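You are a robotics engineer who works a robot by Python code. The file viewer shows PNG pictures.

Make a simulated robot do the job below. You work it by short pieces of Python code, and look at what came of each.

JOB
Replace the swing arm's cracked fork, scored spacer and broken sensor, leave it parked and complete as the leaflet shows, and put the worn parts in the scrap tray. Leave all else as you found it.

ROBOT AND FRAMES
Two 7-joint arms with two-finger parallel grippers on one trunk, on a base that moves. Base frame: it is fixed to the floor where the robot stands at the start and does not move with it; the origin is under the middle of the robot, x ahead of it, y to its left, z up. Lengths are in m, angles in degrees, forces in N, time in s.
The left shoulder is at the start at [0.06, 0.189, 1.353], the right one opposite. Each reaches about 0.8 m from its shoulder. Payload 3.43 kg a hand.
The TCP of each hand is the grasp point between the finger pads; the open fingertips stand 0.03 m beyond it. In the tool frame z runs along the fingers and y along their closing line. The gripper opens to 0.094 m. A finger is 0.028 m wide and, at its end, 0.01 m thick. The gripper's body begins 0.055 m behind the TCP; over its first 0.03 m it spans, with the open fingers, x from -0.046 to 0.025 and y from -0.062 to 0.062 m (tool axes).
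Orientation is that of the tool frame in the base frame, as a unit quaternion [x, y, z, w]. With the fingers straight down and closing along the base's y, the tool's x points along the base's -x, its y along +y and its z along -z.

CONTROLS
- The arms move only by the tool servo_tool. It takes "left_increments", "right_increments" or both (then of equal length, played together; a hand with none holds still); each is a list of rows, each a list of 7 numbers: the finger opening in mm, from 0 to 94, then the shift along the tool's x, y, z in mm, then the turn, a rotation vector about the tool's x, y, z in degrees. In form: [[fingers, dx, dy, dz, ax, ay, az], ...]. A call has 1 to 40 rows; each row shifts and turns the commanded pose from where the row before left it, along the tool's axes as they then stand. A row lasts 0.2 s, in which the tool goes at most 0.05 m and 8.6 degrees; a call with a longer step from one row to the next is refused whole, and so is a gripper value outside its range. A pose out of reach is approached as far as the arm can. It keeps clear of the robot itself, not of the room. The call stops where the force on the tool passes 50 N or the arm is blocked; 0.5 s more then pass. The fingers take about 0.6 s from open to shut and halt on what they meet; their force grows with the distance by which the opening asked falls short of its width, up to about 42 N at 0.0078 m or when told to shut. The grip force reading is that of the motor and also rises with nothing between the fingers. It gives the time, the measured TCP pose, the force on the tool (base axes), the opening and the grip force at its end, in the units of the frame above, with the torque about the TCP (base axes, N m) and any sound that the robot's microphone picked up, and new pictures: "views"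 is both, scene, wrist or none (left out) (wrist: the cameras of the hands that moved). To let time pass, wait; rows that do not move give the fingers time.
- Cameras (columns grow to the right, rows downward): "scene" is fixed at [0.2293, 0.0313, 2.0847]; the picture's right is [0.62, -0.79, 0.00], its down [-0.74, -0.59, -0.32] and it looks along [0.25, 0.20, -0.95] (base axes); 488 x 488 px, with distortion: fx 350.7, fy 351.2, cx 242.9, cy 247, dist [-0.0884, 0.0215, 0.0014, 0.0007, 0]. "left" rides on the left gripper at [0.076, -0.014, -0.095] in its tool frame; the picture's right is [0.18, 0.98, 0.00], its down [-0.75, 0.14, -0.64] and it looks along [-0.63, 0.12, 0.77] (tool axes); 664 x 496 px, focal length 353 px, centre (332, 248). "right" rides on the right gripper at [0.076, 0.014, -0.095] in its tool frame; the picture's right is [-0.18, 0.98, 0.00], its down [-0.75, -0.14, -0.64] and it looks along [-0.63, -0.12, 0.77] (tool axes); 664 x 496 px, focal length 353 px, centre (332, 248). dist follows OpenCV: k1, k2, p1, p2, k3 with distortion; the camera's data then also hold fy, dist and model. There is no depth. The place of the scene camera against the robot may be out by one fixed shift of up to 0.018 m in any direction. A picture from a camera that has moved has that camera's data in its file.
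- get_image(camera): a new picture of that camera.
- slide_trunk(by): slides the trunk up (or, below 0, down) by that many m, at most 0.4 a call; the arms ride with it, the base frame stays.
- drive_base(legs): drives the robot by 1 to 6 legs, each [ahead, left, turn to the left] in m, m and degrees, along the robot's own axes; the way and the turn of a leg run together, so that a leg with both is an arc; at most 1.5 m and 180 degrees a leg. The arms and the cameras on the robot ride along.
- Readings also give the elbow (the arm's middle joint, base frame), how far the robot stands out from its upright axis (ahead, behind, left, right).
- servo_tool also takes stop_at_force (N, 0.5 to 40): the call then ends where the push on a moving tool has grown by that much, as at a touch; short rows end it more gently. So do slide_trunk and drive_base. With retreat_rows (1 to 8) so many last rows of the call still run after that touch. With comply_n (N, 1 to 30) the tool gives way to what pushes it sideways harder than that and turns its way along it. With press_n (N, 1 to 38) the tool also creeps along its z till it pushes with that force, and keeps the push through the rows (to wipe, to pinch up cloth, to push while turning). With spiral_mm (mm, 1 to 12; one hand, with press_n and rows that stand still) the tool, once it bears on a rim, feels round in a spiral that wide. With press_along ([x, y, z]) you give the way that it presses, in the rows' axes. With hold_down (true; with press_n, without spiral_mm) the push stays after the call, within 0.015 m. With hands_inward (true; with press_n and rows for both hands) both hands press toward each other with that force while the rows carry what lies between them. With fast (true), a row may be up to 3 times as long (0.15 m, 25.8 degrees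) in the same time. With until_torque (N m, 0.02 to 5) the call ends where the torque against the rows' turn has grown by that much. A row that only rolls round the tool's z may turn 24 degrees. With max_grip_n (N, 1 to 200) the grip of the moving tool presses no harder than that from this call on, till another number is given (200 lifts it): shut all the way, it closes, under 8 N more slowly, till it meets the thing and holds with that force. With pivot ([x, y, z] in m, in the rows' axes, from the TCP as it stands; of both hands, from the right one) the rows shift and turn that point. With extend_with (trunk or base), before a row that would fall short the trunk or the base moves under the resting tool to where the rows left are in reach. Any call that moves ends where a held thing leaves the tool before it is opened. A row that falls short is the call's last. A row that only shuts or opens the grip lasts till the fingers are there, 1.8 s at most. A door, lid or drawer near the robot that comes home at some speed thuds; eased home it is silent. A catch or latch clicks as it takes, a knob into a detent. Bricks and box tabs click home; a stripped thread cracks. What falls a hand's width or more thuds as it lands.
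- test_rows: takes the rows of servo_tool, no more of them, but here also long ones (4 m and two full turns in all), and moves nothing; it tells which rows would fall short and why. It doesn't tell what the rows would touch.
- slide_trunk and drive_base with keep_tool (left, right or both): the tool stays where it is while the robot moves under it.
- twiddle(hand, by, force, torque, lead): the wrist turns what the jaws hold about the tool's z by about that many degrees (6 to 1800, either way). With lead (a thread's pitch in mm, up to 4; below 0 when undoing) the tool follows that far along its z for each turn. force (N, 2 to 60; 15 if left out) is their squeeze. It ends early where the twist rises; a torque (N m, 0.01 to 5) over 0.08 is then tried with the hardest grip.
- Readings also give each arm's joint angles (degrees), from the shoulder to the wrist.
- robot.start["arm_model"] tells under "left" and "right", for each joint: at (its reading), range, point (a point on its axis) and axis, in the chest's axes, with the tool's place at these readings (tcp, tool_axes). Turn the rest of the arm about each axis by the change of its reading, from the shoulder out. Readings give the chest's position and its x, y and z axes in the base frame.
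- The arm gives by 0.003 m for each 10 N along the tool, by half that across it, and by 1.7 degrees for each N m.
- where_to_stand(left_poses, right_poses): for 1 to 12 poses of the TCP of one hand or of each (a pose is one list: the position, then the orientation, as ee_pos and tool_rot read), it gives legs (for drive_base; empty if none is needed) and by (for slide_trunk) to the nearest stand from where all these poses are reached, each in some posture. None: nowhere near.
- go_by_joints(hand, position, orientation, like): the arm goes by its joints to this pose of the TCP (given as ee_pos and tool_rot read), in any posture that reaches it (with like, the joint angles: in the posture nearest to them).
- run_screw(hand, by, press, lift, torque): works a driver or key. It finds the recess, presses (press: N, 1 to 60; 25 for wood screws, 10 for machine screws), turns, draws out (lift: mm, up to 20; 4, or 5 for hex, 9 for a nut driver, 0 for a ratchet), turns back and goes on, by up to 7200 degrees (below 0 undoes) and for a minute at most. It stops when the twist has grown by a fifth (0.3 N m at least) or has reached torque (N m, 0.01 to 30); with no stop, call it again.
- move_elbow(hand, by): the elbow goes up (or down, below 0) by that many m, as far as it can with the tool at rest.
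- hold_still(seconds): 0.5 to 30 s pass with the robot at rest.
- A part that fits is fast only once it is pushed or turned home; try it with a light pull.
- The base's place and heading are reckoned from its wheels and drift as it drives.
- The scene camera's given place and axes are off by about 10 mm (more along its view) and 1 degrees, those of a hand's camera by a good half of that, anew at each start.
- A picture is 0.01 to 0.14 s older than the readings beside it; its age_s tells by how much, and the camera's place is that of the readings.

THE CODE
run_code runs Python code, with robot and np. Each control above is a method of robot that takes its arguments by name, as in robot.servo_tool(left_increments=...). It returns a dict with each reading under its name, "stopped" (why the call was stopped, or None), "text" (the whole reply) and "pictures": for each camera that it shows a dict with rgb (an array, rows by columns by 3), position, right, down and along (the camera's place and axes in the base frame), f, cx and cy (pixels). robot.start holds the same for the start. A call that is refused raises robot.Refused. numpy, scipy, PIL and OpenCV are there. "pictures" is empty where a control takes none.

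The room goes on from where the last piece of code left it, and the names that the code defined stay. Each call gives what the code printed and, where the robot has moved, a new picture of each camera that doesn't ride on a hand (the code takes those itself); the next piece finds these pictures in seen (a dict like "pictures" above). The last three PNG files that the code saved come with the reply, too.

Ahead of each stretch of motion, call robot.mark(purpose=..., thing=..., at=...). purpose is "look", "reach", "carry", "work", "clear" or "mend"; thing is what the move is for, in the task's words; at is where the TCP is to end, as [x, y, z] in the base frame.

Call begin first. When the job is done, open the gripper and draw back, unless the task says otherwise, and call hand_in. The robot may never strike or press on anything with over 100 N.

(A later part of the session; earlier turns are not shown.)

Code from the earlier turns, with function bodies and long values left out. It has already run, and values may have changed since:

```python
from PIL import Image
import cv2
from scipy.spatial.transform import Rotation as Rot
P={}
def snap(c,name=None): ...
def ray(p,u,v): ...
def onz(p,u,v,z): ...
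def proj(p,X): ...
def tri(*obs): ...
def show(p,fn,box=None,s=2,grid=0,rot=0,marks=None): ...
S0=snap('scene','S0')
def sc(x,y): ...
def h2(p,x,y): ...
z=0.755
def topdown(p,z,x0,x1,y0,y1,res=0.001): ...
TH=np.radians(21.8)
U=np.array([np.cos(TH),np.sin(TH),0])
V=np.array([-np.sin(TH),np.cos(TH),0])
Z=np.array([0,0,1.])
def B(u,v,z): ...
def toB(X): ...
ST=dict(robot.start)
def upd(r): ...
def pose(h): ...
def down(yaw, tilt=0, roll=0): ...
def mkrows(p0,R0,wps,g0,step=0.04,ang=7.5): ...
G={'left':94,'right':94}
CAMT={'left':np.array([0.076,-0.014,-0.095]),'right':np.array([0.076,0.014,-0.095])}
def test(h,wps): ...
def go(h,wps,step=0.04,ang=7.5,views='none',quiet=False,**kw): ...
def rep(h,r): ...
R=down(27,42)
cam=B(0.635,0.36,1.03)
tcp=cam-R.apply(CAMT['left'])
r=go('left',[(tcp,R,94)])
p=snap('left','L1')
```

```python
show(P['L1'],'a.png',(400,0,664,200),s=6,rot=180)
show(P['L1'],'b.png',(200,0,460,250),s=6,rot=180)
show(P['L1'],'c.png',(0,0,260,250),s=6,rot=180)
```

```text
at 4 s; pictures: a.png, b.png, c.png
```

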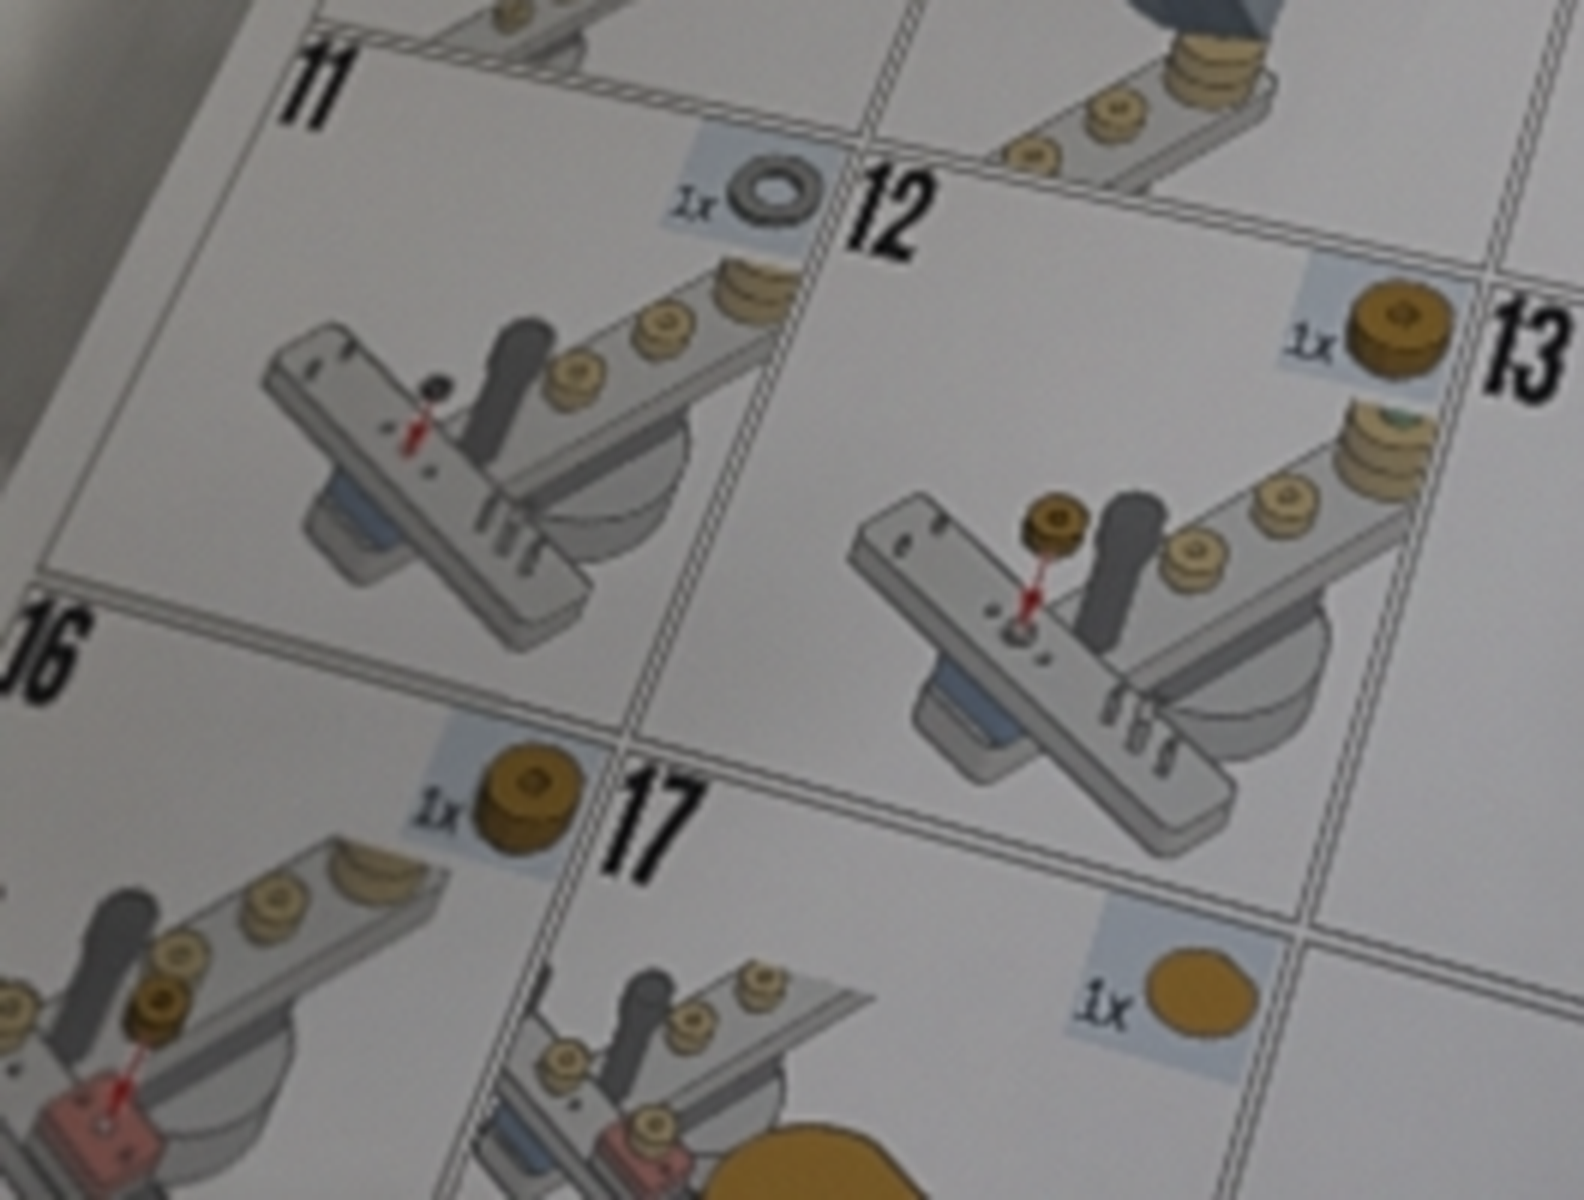

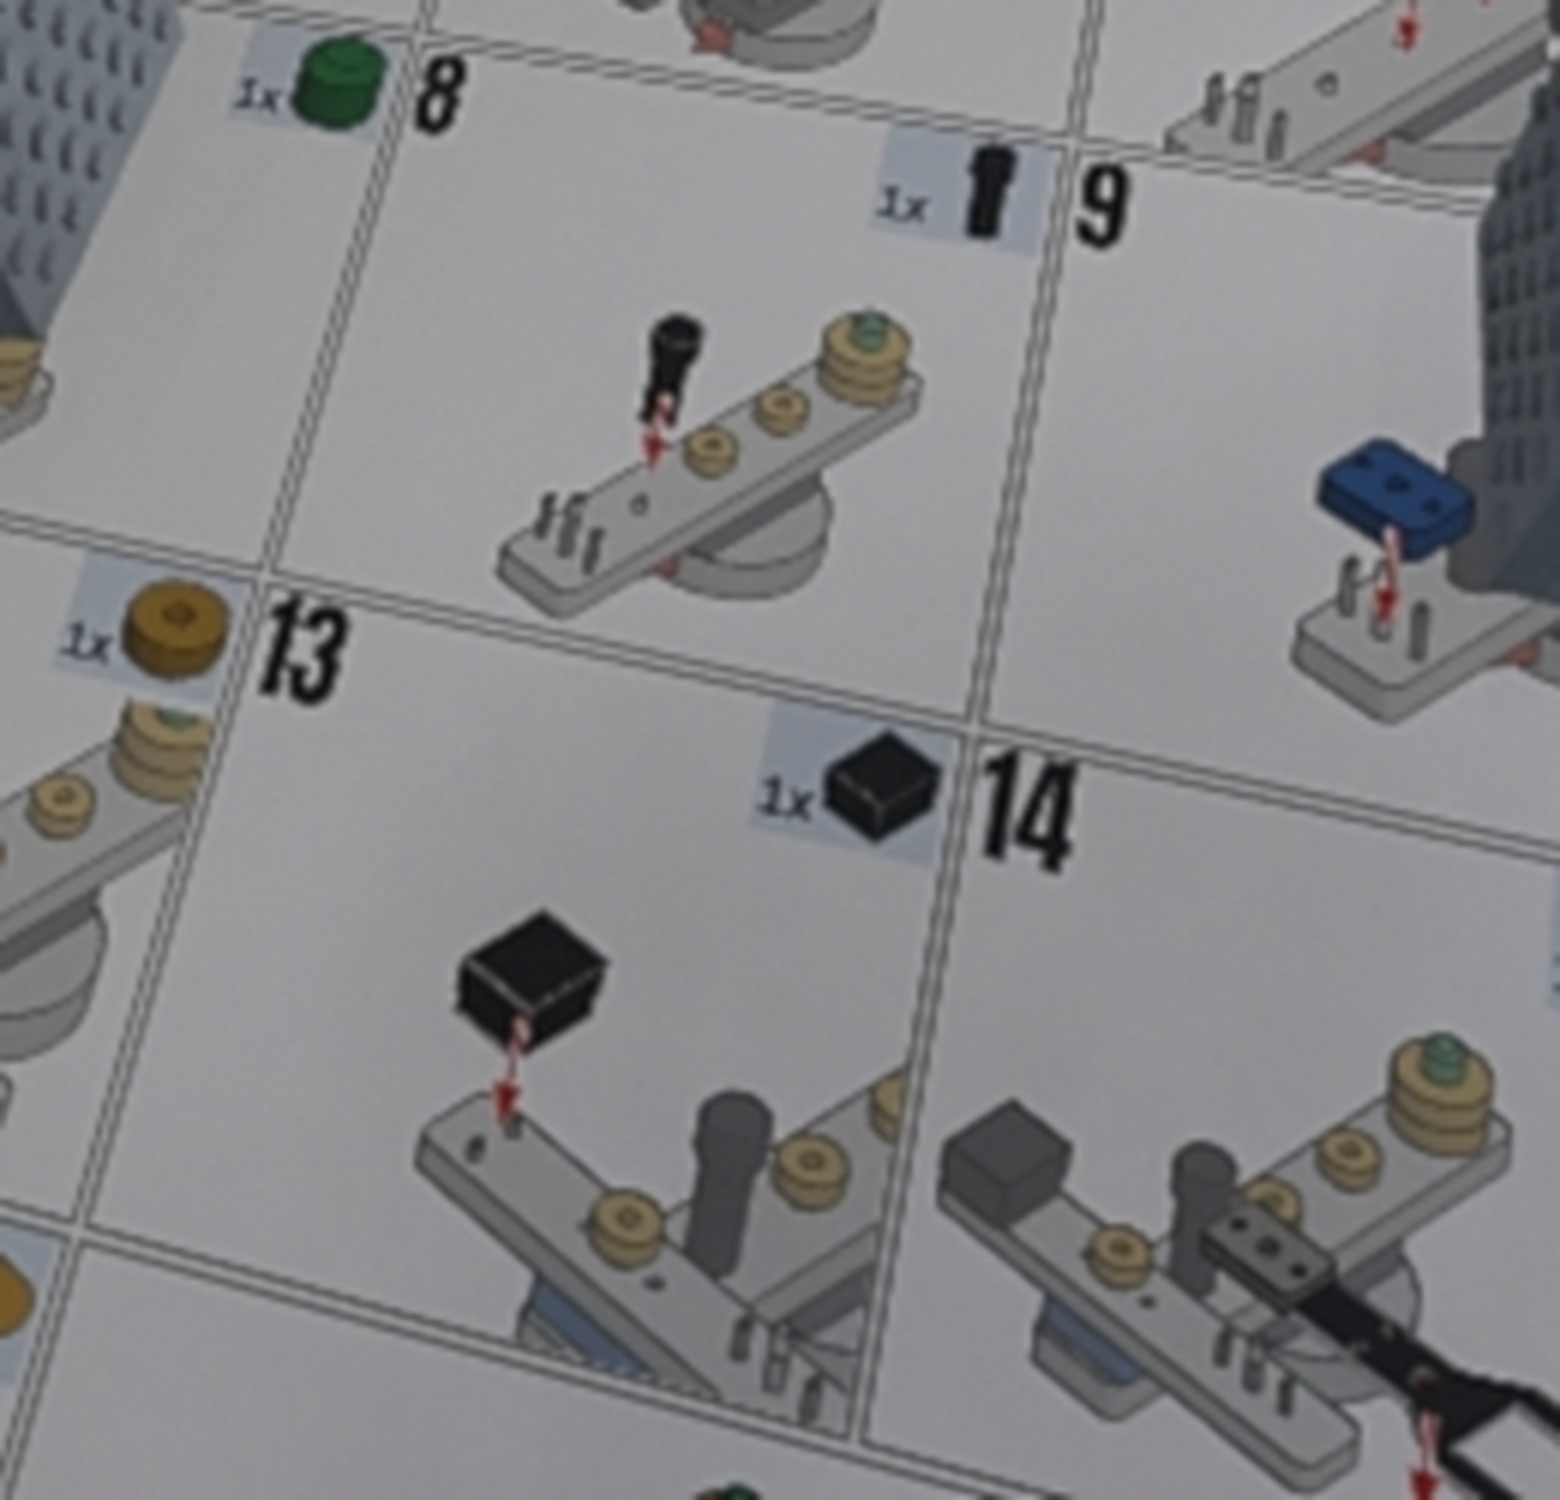

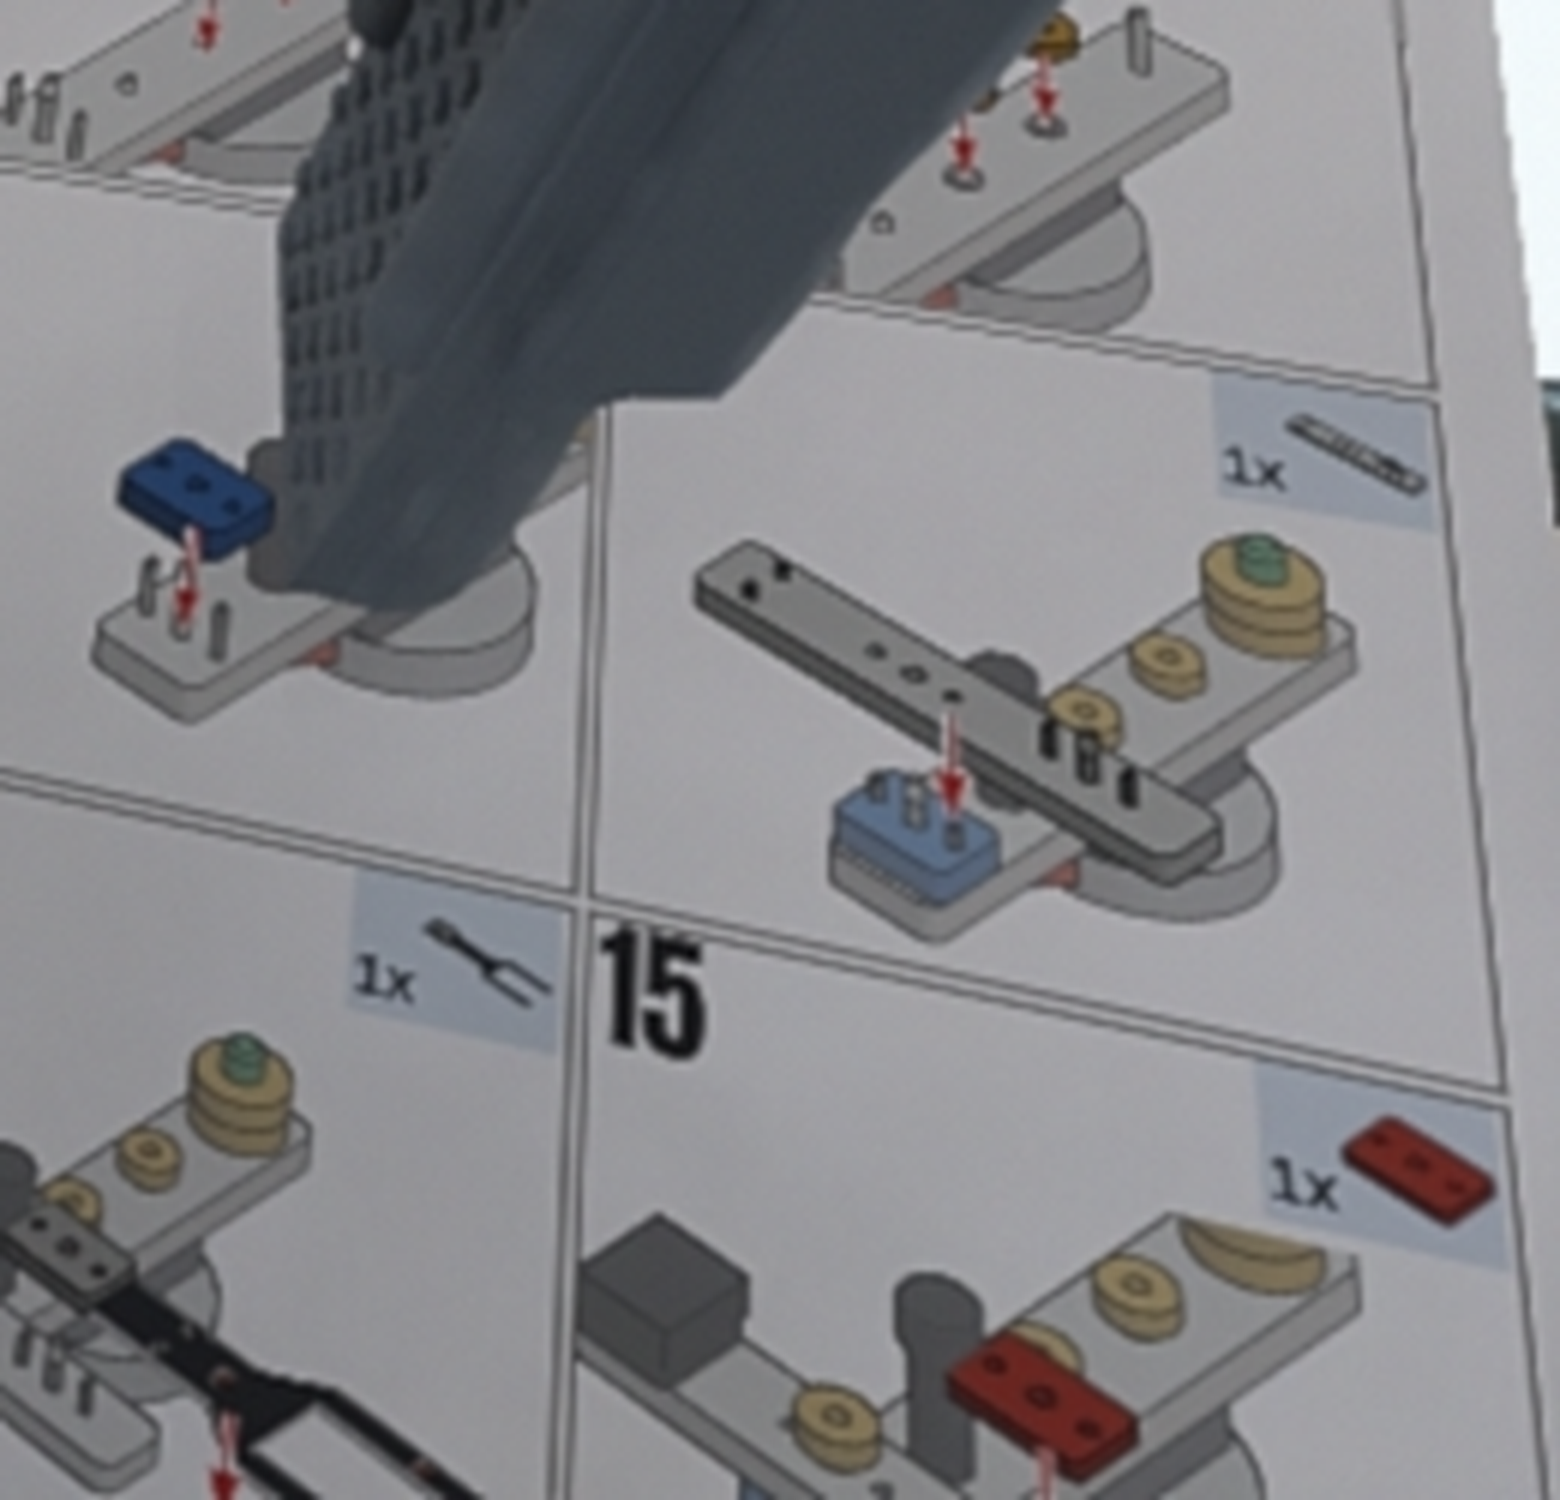

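```python
R=down(24,23);cam=B(0.655,0.30,0.995);tcp=cam-R.apply(CAMT['left']);print(toB(tcp))
p0,R0_=pose('left')
t=robot.test_rows(left_increments=mkrows(p0,R0_,[(tcp,R,94)],94));print(t['text'])
```

```text
[0.7615 0.3181 0.9372]
left hand would fall short: row 2, 3 (row 2: the arm is stretched; short by 0.007 m and 1.0 degrees; the last pose is in reach with the trunk moved by -0.1 m; with extend_with the robot looks for a place from which the rows are in reach)
at 4 s; pictures: scene
```

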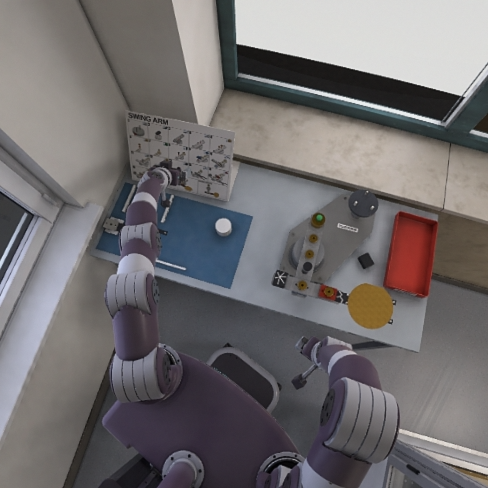

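```python
R=down(24,21);cam=B(0.635,0.285,1.02);tcp=cam-R.apply(CAMT['left']);print(toB(tcp))
t=robot.test_rows(left_increments=mkrows(p0,R0_,[(tcp,R,94)],94));print(t['text'])
if 'every row' in t['text']:
    robot.mark(purpose='look',thing='leaflet',at=list(tcp))
    r=go('left',[(tcp,R,94)])
    p=snap('left','L2');show(p,'a.png',s=2.4,rot=180)
    show(p,'b.png',(170,60,470,260),s=5,rot=180)
```

```text
[0.7394 0.303  0.9585]
every row is in reach
left stop: None | B [0.7397 0.3043 0.9576] F [0.1, -0.1, -0.4] T [-0.02, -0.03, -0.02] w 0.0942 gf 0.0
    ["left joints allow a turn about the tool's z of: [0.0, 0.0]"]
at 5 s; pictures: scene, a.png, b.png
```

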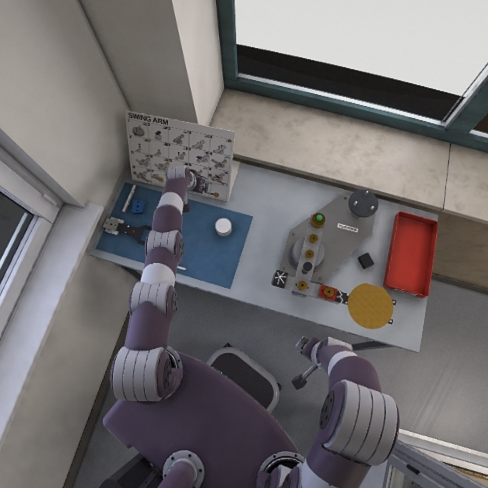

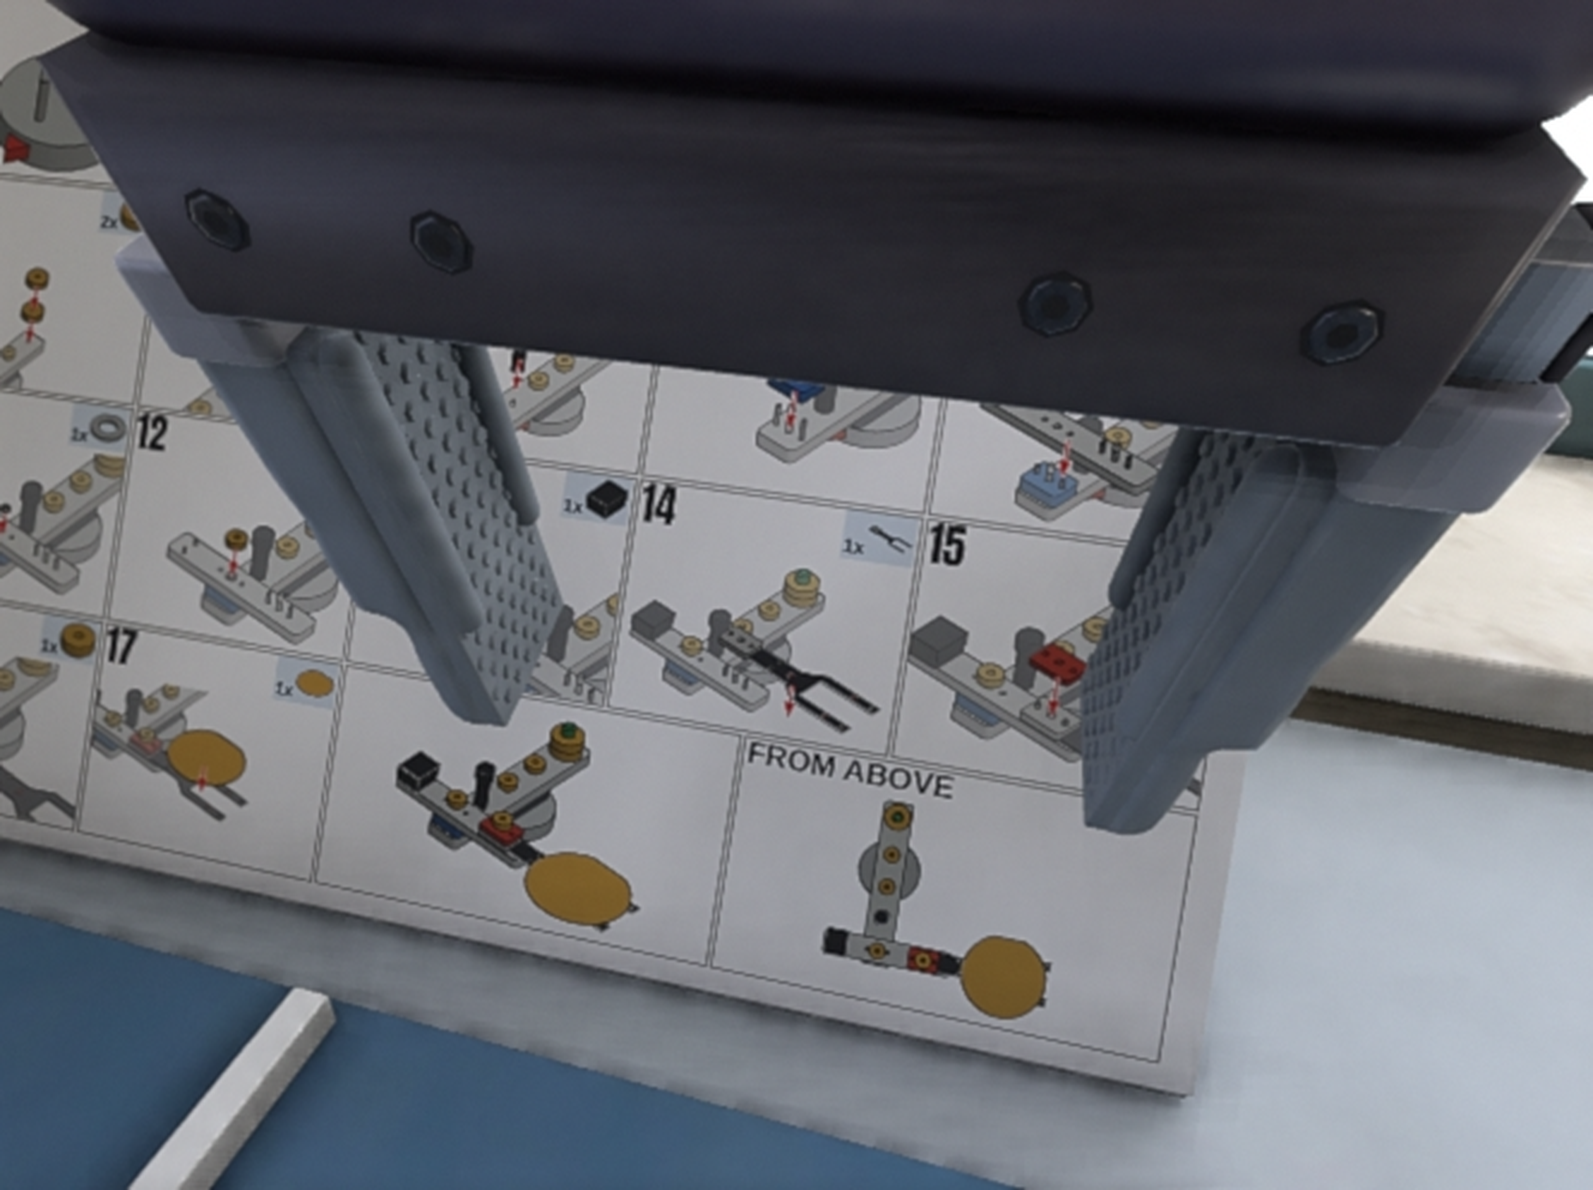

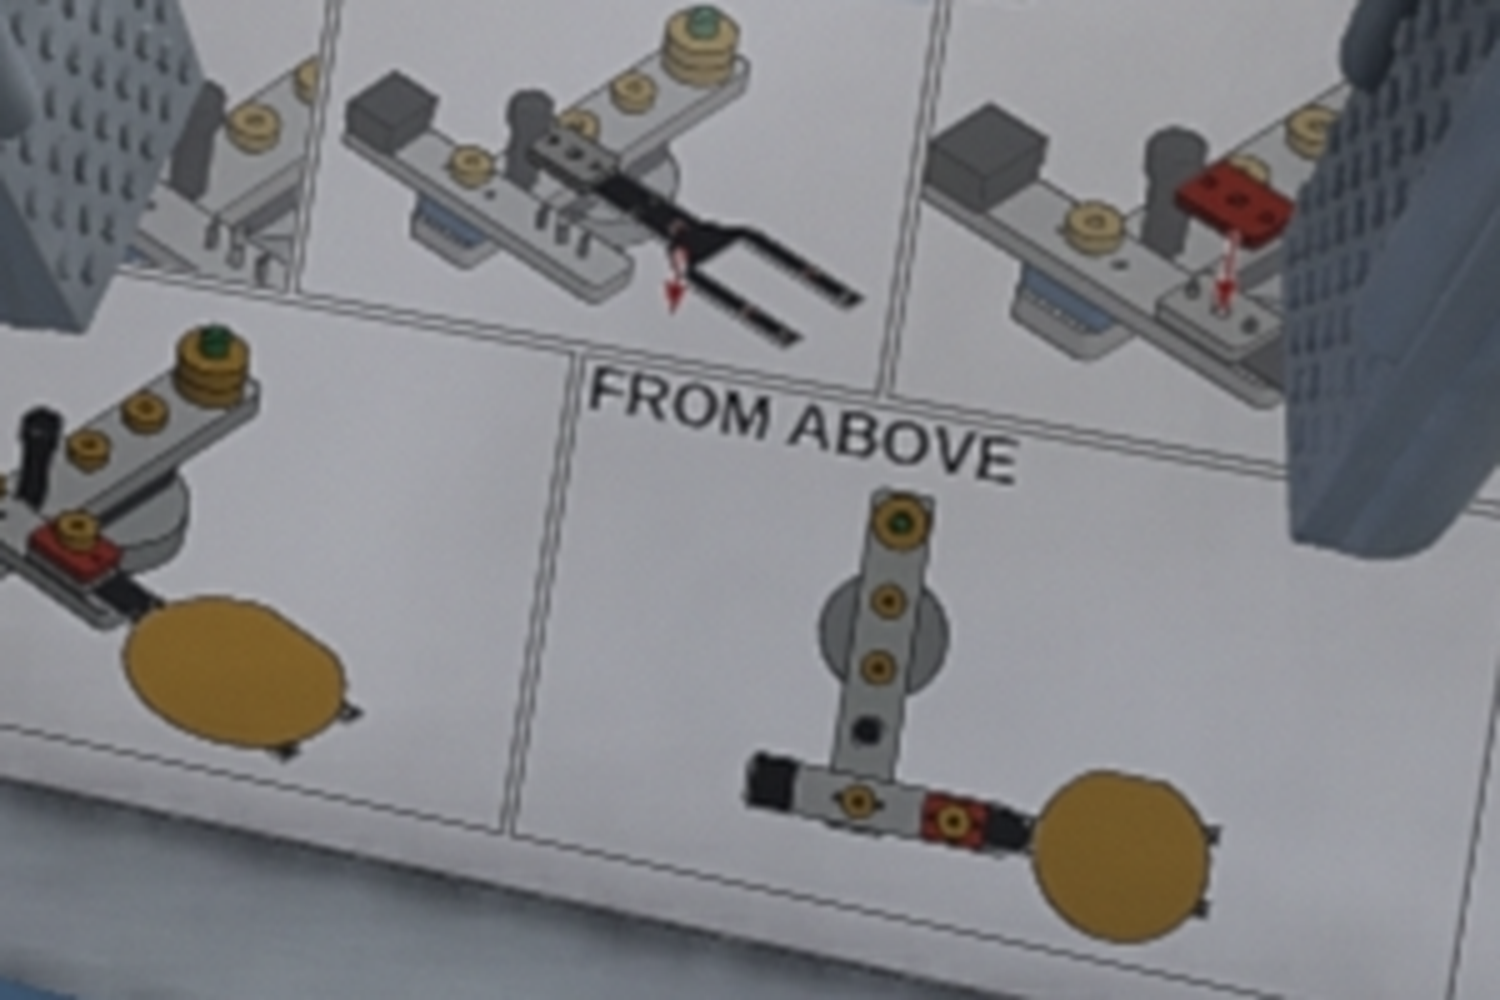

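```python
def pq(X,R): return [*map(float,X),*map(float,R.as_quat())]
Y0=21.8
def horiz(yaw,camright=True):
    # fingers level along heading yaw, closing vertical
    z=np.array([np.cos(np.radians(yaw)),np.sin(np.radians(yaw)),0]);y=np.array([0,0,1.])*(1 if not camright else -1);x=np.cross(y,z)
    return Rot.from_matrix(np.stack([x,y,z],1))
print(horiz(0,True).as_matrix())
Lp=[pq(B(0.595,0.60,0.80),down(Y0+90)),pq(B(0.70,0.547,0.79),down(Y0)),pq(B(0.527,-0.175,0.93),down(Y0-90)),pq(B(0.53,-0.267,0.95),down(Y0+90))]
Rp=[pq(B(0.53,-0.267,0.96),down(Y0+90)),pq(B(0.527,-0.175,0.96),down(Y0+90)),pq(B(0.529,-0.097,0.96),down(Y0+90)),pq(B(0.739,-0.414,0.79),down(Y0+30)),pq(B(0.76,-0.57,0.83),down(Y0-30,20)),pq(B(0.835,-0.367,0.9),horiz(Y0+30)),pq(B(0.455,-0.44,0.92),horiz(Y0+20))]
for a,b in ((Lp,Rp),(Lp,None),(None,Rp)):
    kw={}
    if a:kw['left_poses']=a
    if b:kw['right_poses']=b
    r=robot.where_to_stand(**kw);print(r['text'])
S=snap('scene','S2')
show(S,'a.png',(40,140,270,330),6,grid=10)
show(S,'b.png',(0,244,488,488),3,grid=20)
```

```text
[[ 0.  0.  1.]
 [-1.  0.  0.]
 [ 0. -1.  0.]]
legs: None
by: None
legs: [[0.225, 0.225, 0.0], [0.0, 0.0, -30.0]]
by: -0.2
legs: [[0.3, -0.075, 0.0], [0.0, 0.0, 15.0]]
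by: -0.2
at 5 s; pictures: scene, a.png, b.png
```

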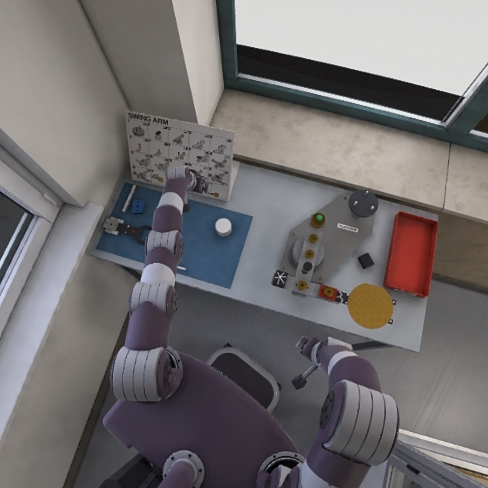

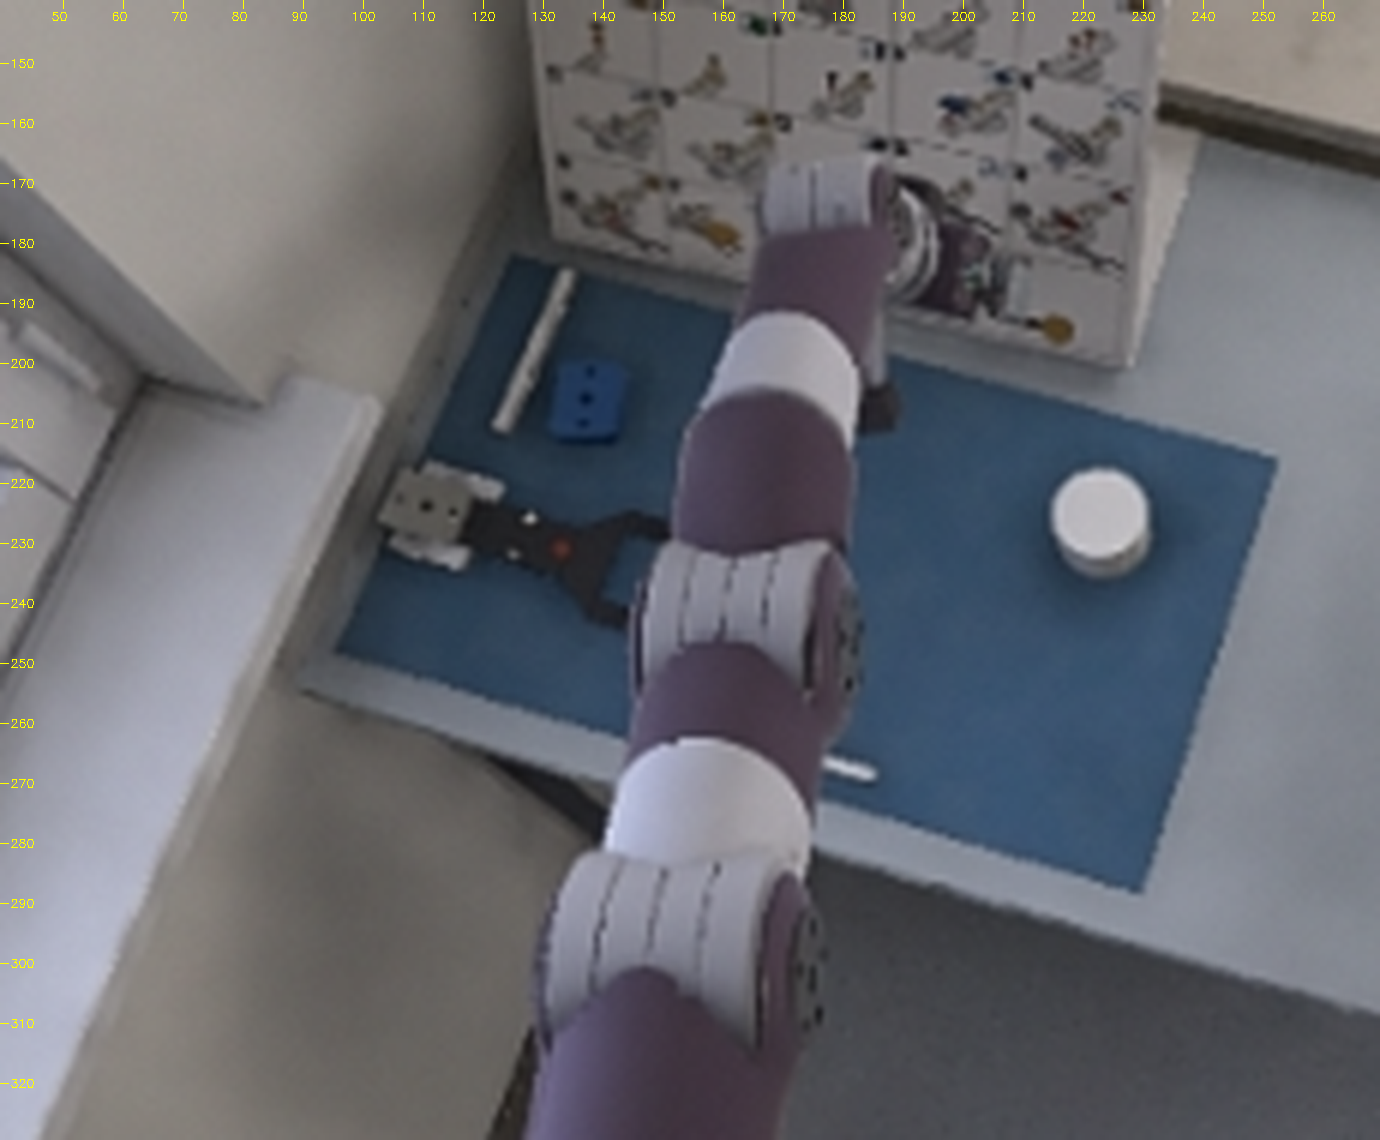

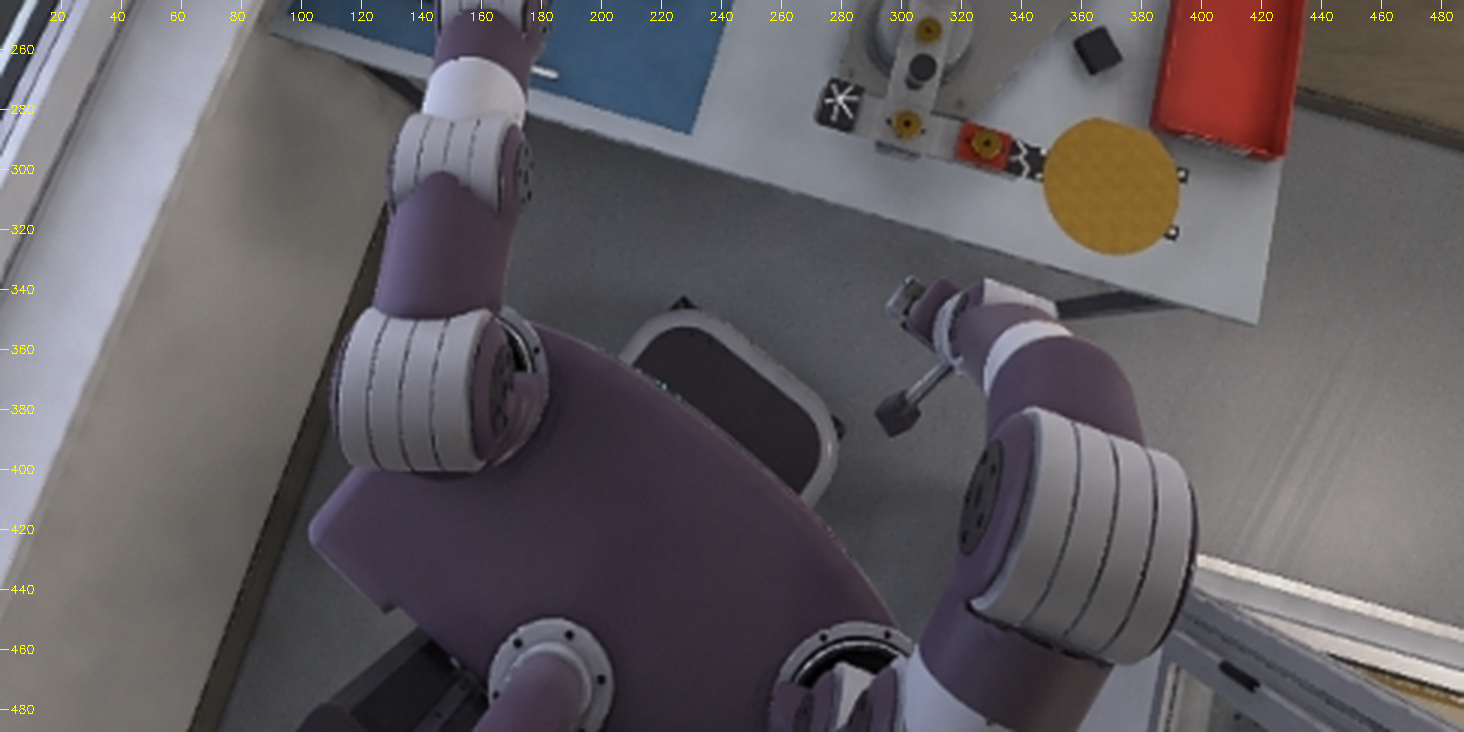

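```python
from scipy.optimize import least_squares
AM=robot.start['arm_model']
def fk(h,q,full=False):
    m=AM[h];R=np.eye(3);t=np.zeros(3);pts=[]
    for i in range(7):
        a=np.array(m['axis'][i]);a=a/np.linalg.norm(a);p=np.array(m['point'][i])
        pts.append(R@p+t)
        Ri=cv2.Rodrigues(a*np.radians(q[i]-m['at'][i]))[0]
        t=R@(p-Ri@p)+t;R=R@Ri
    Rt=R@np.array(m['tool_axes']).T
    return (R@np.array(m['tcp'])+t,Rt,np.array(pts)) if full else (R@np.array(m['tcp'])+t,Rt)
print(fk('left',ST['left_joint angles'])[0]+ST['chest position'],ST['left_ee_pos'])
def ik(h,X,R,stand,q0=None,mar=4):
    u,v,hd,zc=stand
    Rb=Rot.from_euler('z',hd,degrees=True);c=B(u,v,zc)
    Xc=Rb.inv().apply(X-c);Rc=(Rb.inv()*R).as_matrix()
    rg=np.array(AM[h]['range']);lo=rg[:,0]+mar;hi=rg[:,1]-mar
    def f(q):
        p,Rt=fk(h,q);return np.r_[(p-Xc)*1000,cv2.Rodrigues(Rt.T@Rc)[0].ravel()*200,0.002*(q[2]-27)]
    best=None
    az=np.degrees(np.arctan2(*(Xc-np.array(AM[h]['point'][0]))[[1,0]]))*(1 if h=='left' else -1)
    inits=[q0] if q0 is not None else [[az,50,27,70,0,30,j] for j in (0,110,-110)]+[[az,50,27,70,k,-50,j] for j in (90,-90) for k in (0,120,-120)]
    for q in inits:
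        s=least_squares(f,np.clip(np.array(q,float),lo+.1,hi-.1),bounds=(lo,hi),max_nfev=60)
        e=np.linalg.norm(s.fun[:6])
        if best is None or e<best[0]-0.5:best=(e,s.x)
        if e<0.5:break
    return best
tasks=[('left','fork',B(0.595,0.58,0.80),down(Y0+90)),('left','spacer',B(0.70,0.547,0.79),down(Y0)),('left','stud',B(0.527,-0.175,0.93),down(Y0-90)),('left','fstud',B(0.53,-0.267,0.95),down(Y0+90)),('left','fstud-',B(0.53,-0.267,0.95),down(Y0-90)),
('right','fn',B(0.53,-0.267,0.96),down(Y0+90)),('right','ln',B(0.527,-0.175,0.96),down(Y0+90)),('right','sens',B(0.529,-0.097,0.96),down(Y0+90)),('right','nsens',B(0.739,-0.414,0.79),down(Y0+30)),('right','tray',B(0.76,-0.57,0.83),down(Y0-30,20)),('right','station',B(0.835,-0.367,0.9),horiz(Y0+30)),('right','wafer',B(0.455,-0.44,0.92),horiz(Y0+20))]
for stand in ((0.23,0.0,Y0,1.2),(0.23,-0.15,Y0,1.2)):
    print(stand)
    for h,n,X,R in tasks:
        e,q=ik(h,X,R,stand);print('  ',h,n,round(e,1),q.round(0))
```

```text
[0.5752 0.5577 0.9599] [0.5738, 0.5572, 0.9576]
(0.23, 0.0, 21.8, 1.2)
   left fork 0.0 [52. 74. 19. 51. -0. 36. 38.]
   left spacer 0.0 [ 41.  97.  -3.  35.  -0.  51. -41.]
   left stud 0.0 [-57.  40.  30.  79.   0.  32. -33.]
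   left fstud 0.0 [-62.  68. -12.  79.   0.  45. 152.]
   left fstud- 0.0 [-62.  55.  17.  61.   0.  48. -28.]
   right fn 0.0 [  18.    3.   53.  111.   -0.   13. -108.]
   right ln 0.0 [ -3.  -1.  56. 113.  -0.  12. -86.]
   right sens 0.0 [-21.   3.  53. 110.   0.  14. -69.]
   right nsens 0.0 [ 27.  79.  14.  50.  -0.  37. -56.]
   right tray 0.0 [ 40.  83.   9.  41.   7.  28. -16.]
   right station 0.0 [ 37.  92.  14.  45. -70. -79. -63.]
   right wafer 0.0 [  95.   68.   34.   79. -115.  -89.  -92.]
(0.23, -0.15, 21.8, 1.2)
   left fork 43.5 [ 61. 106. -12.  27.  -0.  51.  30.]
   left spacer 67.4 [ 51. 109. -12.  20.  -0.  51. -51.]
   left stud 0.0 [-42.  19.  47.  98.   0.  16. -48.]
   left fstud 0.0 [-52.  40.  13. 104.   0.  23. 141.]
   left fstud- 0.0 [-52.  28.  37.  87.   0.  28. -39.]
   right fn 0.0 [-17.   2.  54. 111.  -0.  13. -73.]
   right ln 0.0 [-35.   9.  49. 105.   0.  17. -56.]
   right sens 0.0 [-45.  17.  44.  95.   0.  24. -45.]
   right nsens 0.0 [  9.  68.  22.  63.  -0.  26. -39.]
   right tray 0.0 [ 25.  62.  26.  65. -12.   8.  16.]
   right station 0.0 [ 19.  76.  32.  58. -50. -81. -80.]
   right wafer 0.0 [  99.   46.   80.   72. -118.  -81. -106.]
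at 5 s; pictures: none, as the robot has not moved
```

```python
print('chest front',onz(S0,240,392,1.25),onz(S0,180,352,1.25),'base front',onz(S0,250,357,0.3))
robot.mark(purpose='reach',thing='swing arm',at=list(B(0.555,-0.104,1.124)))
r=upd(robot.drive_base(legs=[[0.2173,0.0418,21.7]],keep_tool='left'))
print(r['text'])
S3=snap('scene','S3');print(S3['position'])
show(snap('right','R3'),'a.png',s=2.2,rot=180)
show(S3,'b.png',(100,140,488,420),4,grid=20)
```

```text
chest front [ 0.1784 -0.0004  1.25  ] [0.1606 0.1616 1.25  ] base front [0.2778 0.0255 0.3   ]
time: 5.8
left_ee_pos: [0.5736, 0.5574, 0.9576]
left_tool_rot: [-0.203, 0.963, 0.036, 0.176]
left_force: [0.0, -0.8, -0.2]
left_wrist_torque: [0.0, 0.02, -0.01]
left_grip_width: 0.0942
left_grip_force: 0.0
left_joint angles: [37.2, 107.0, -7.9, 18.1, 7.0, 42.7, -17.6]
left_elbow: [0.3028, 0.3696, 1.2431]
right_ee_pos: [0.3343, -0.1016, 1.1231]
right_tool_rot: [-0.001, 1.0, -0.001, -0.001]
right_force: [-0.7, 0.0, 0.6]
right_wrist_torque: [0.0, 0.01, -0.03]
right_grip_width: 0.0939
right_grip_force: 0.1
right_joint angles: [-17.3, 19.0, 27.1, 120.8, 0.0, 13.2, 17.3]
right_elbow: [0.2414, -0.1323, 1.5844]
trunk travel left (down, up): [-0.922, 0.068]
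robot x, y, heading: [0.0002, 0.0019, 0.1]
stands out: [0.618, 0.23, 0.621, 0.269]
chest position: [0.0041, 0.0017, 1.3493]
chest axes: [[1.0, 0.0, -0.0018], [0.0, 1.0, -0.0014], [0.0018, 0.0014, 1.0]]
cut short: leg 1
[0.2293 0.0313 2.0847]
at 6 s; pictures: scene, a.png, b.png
```

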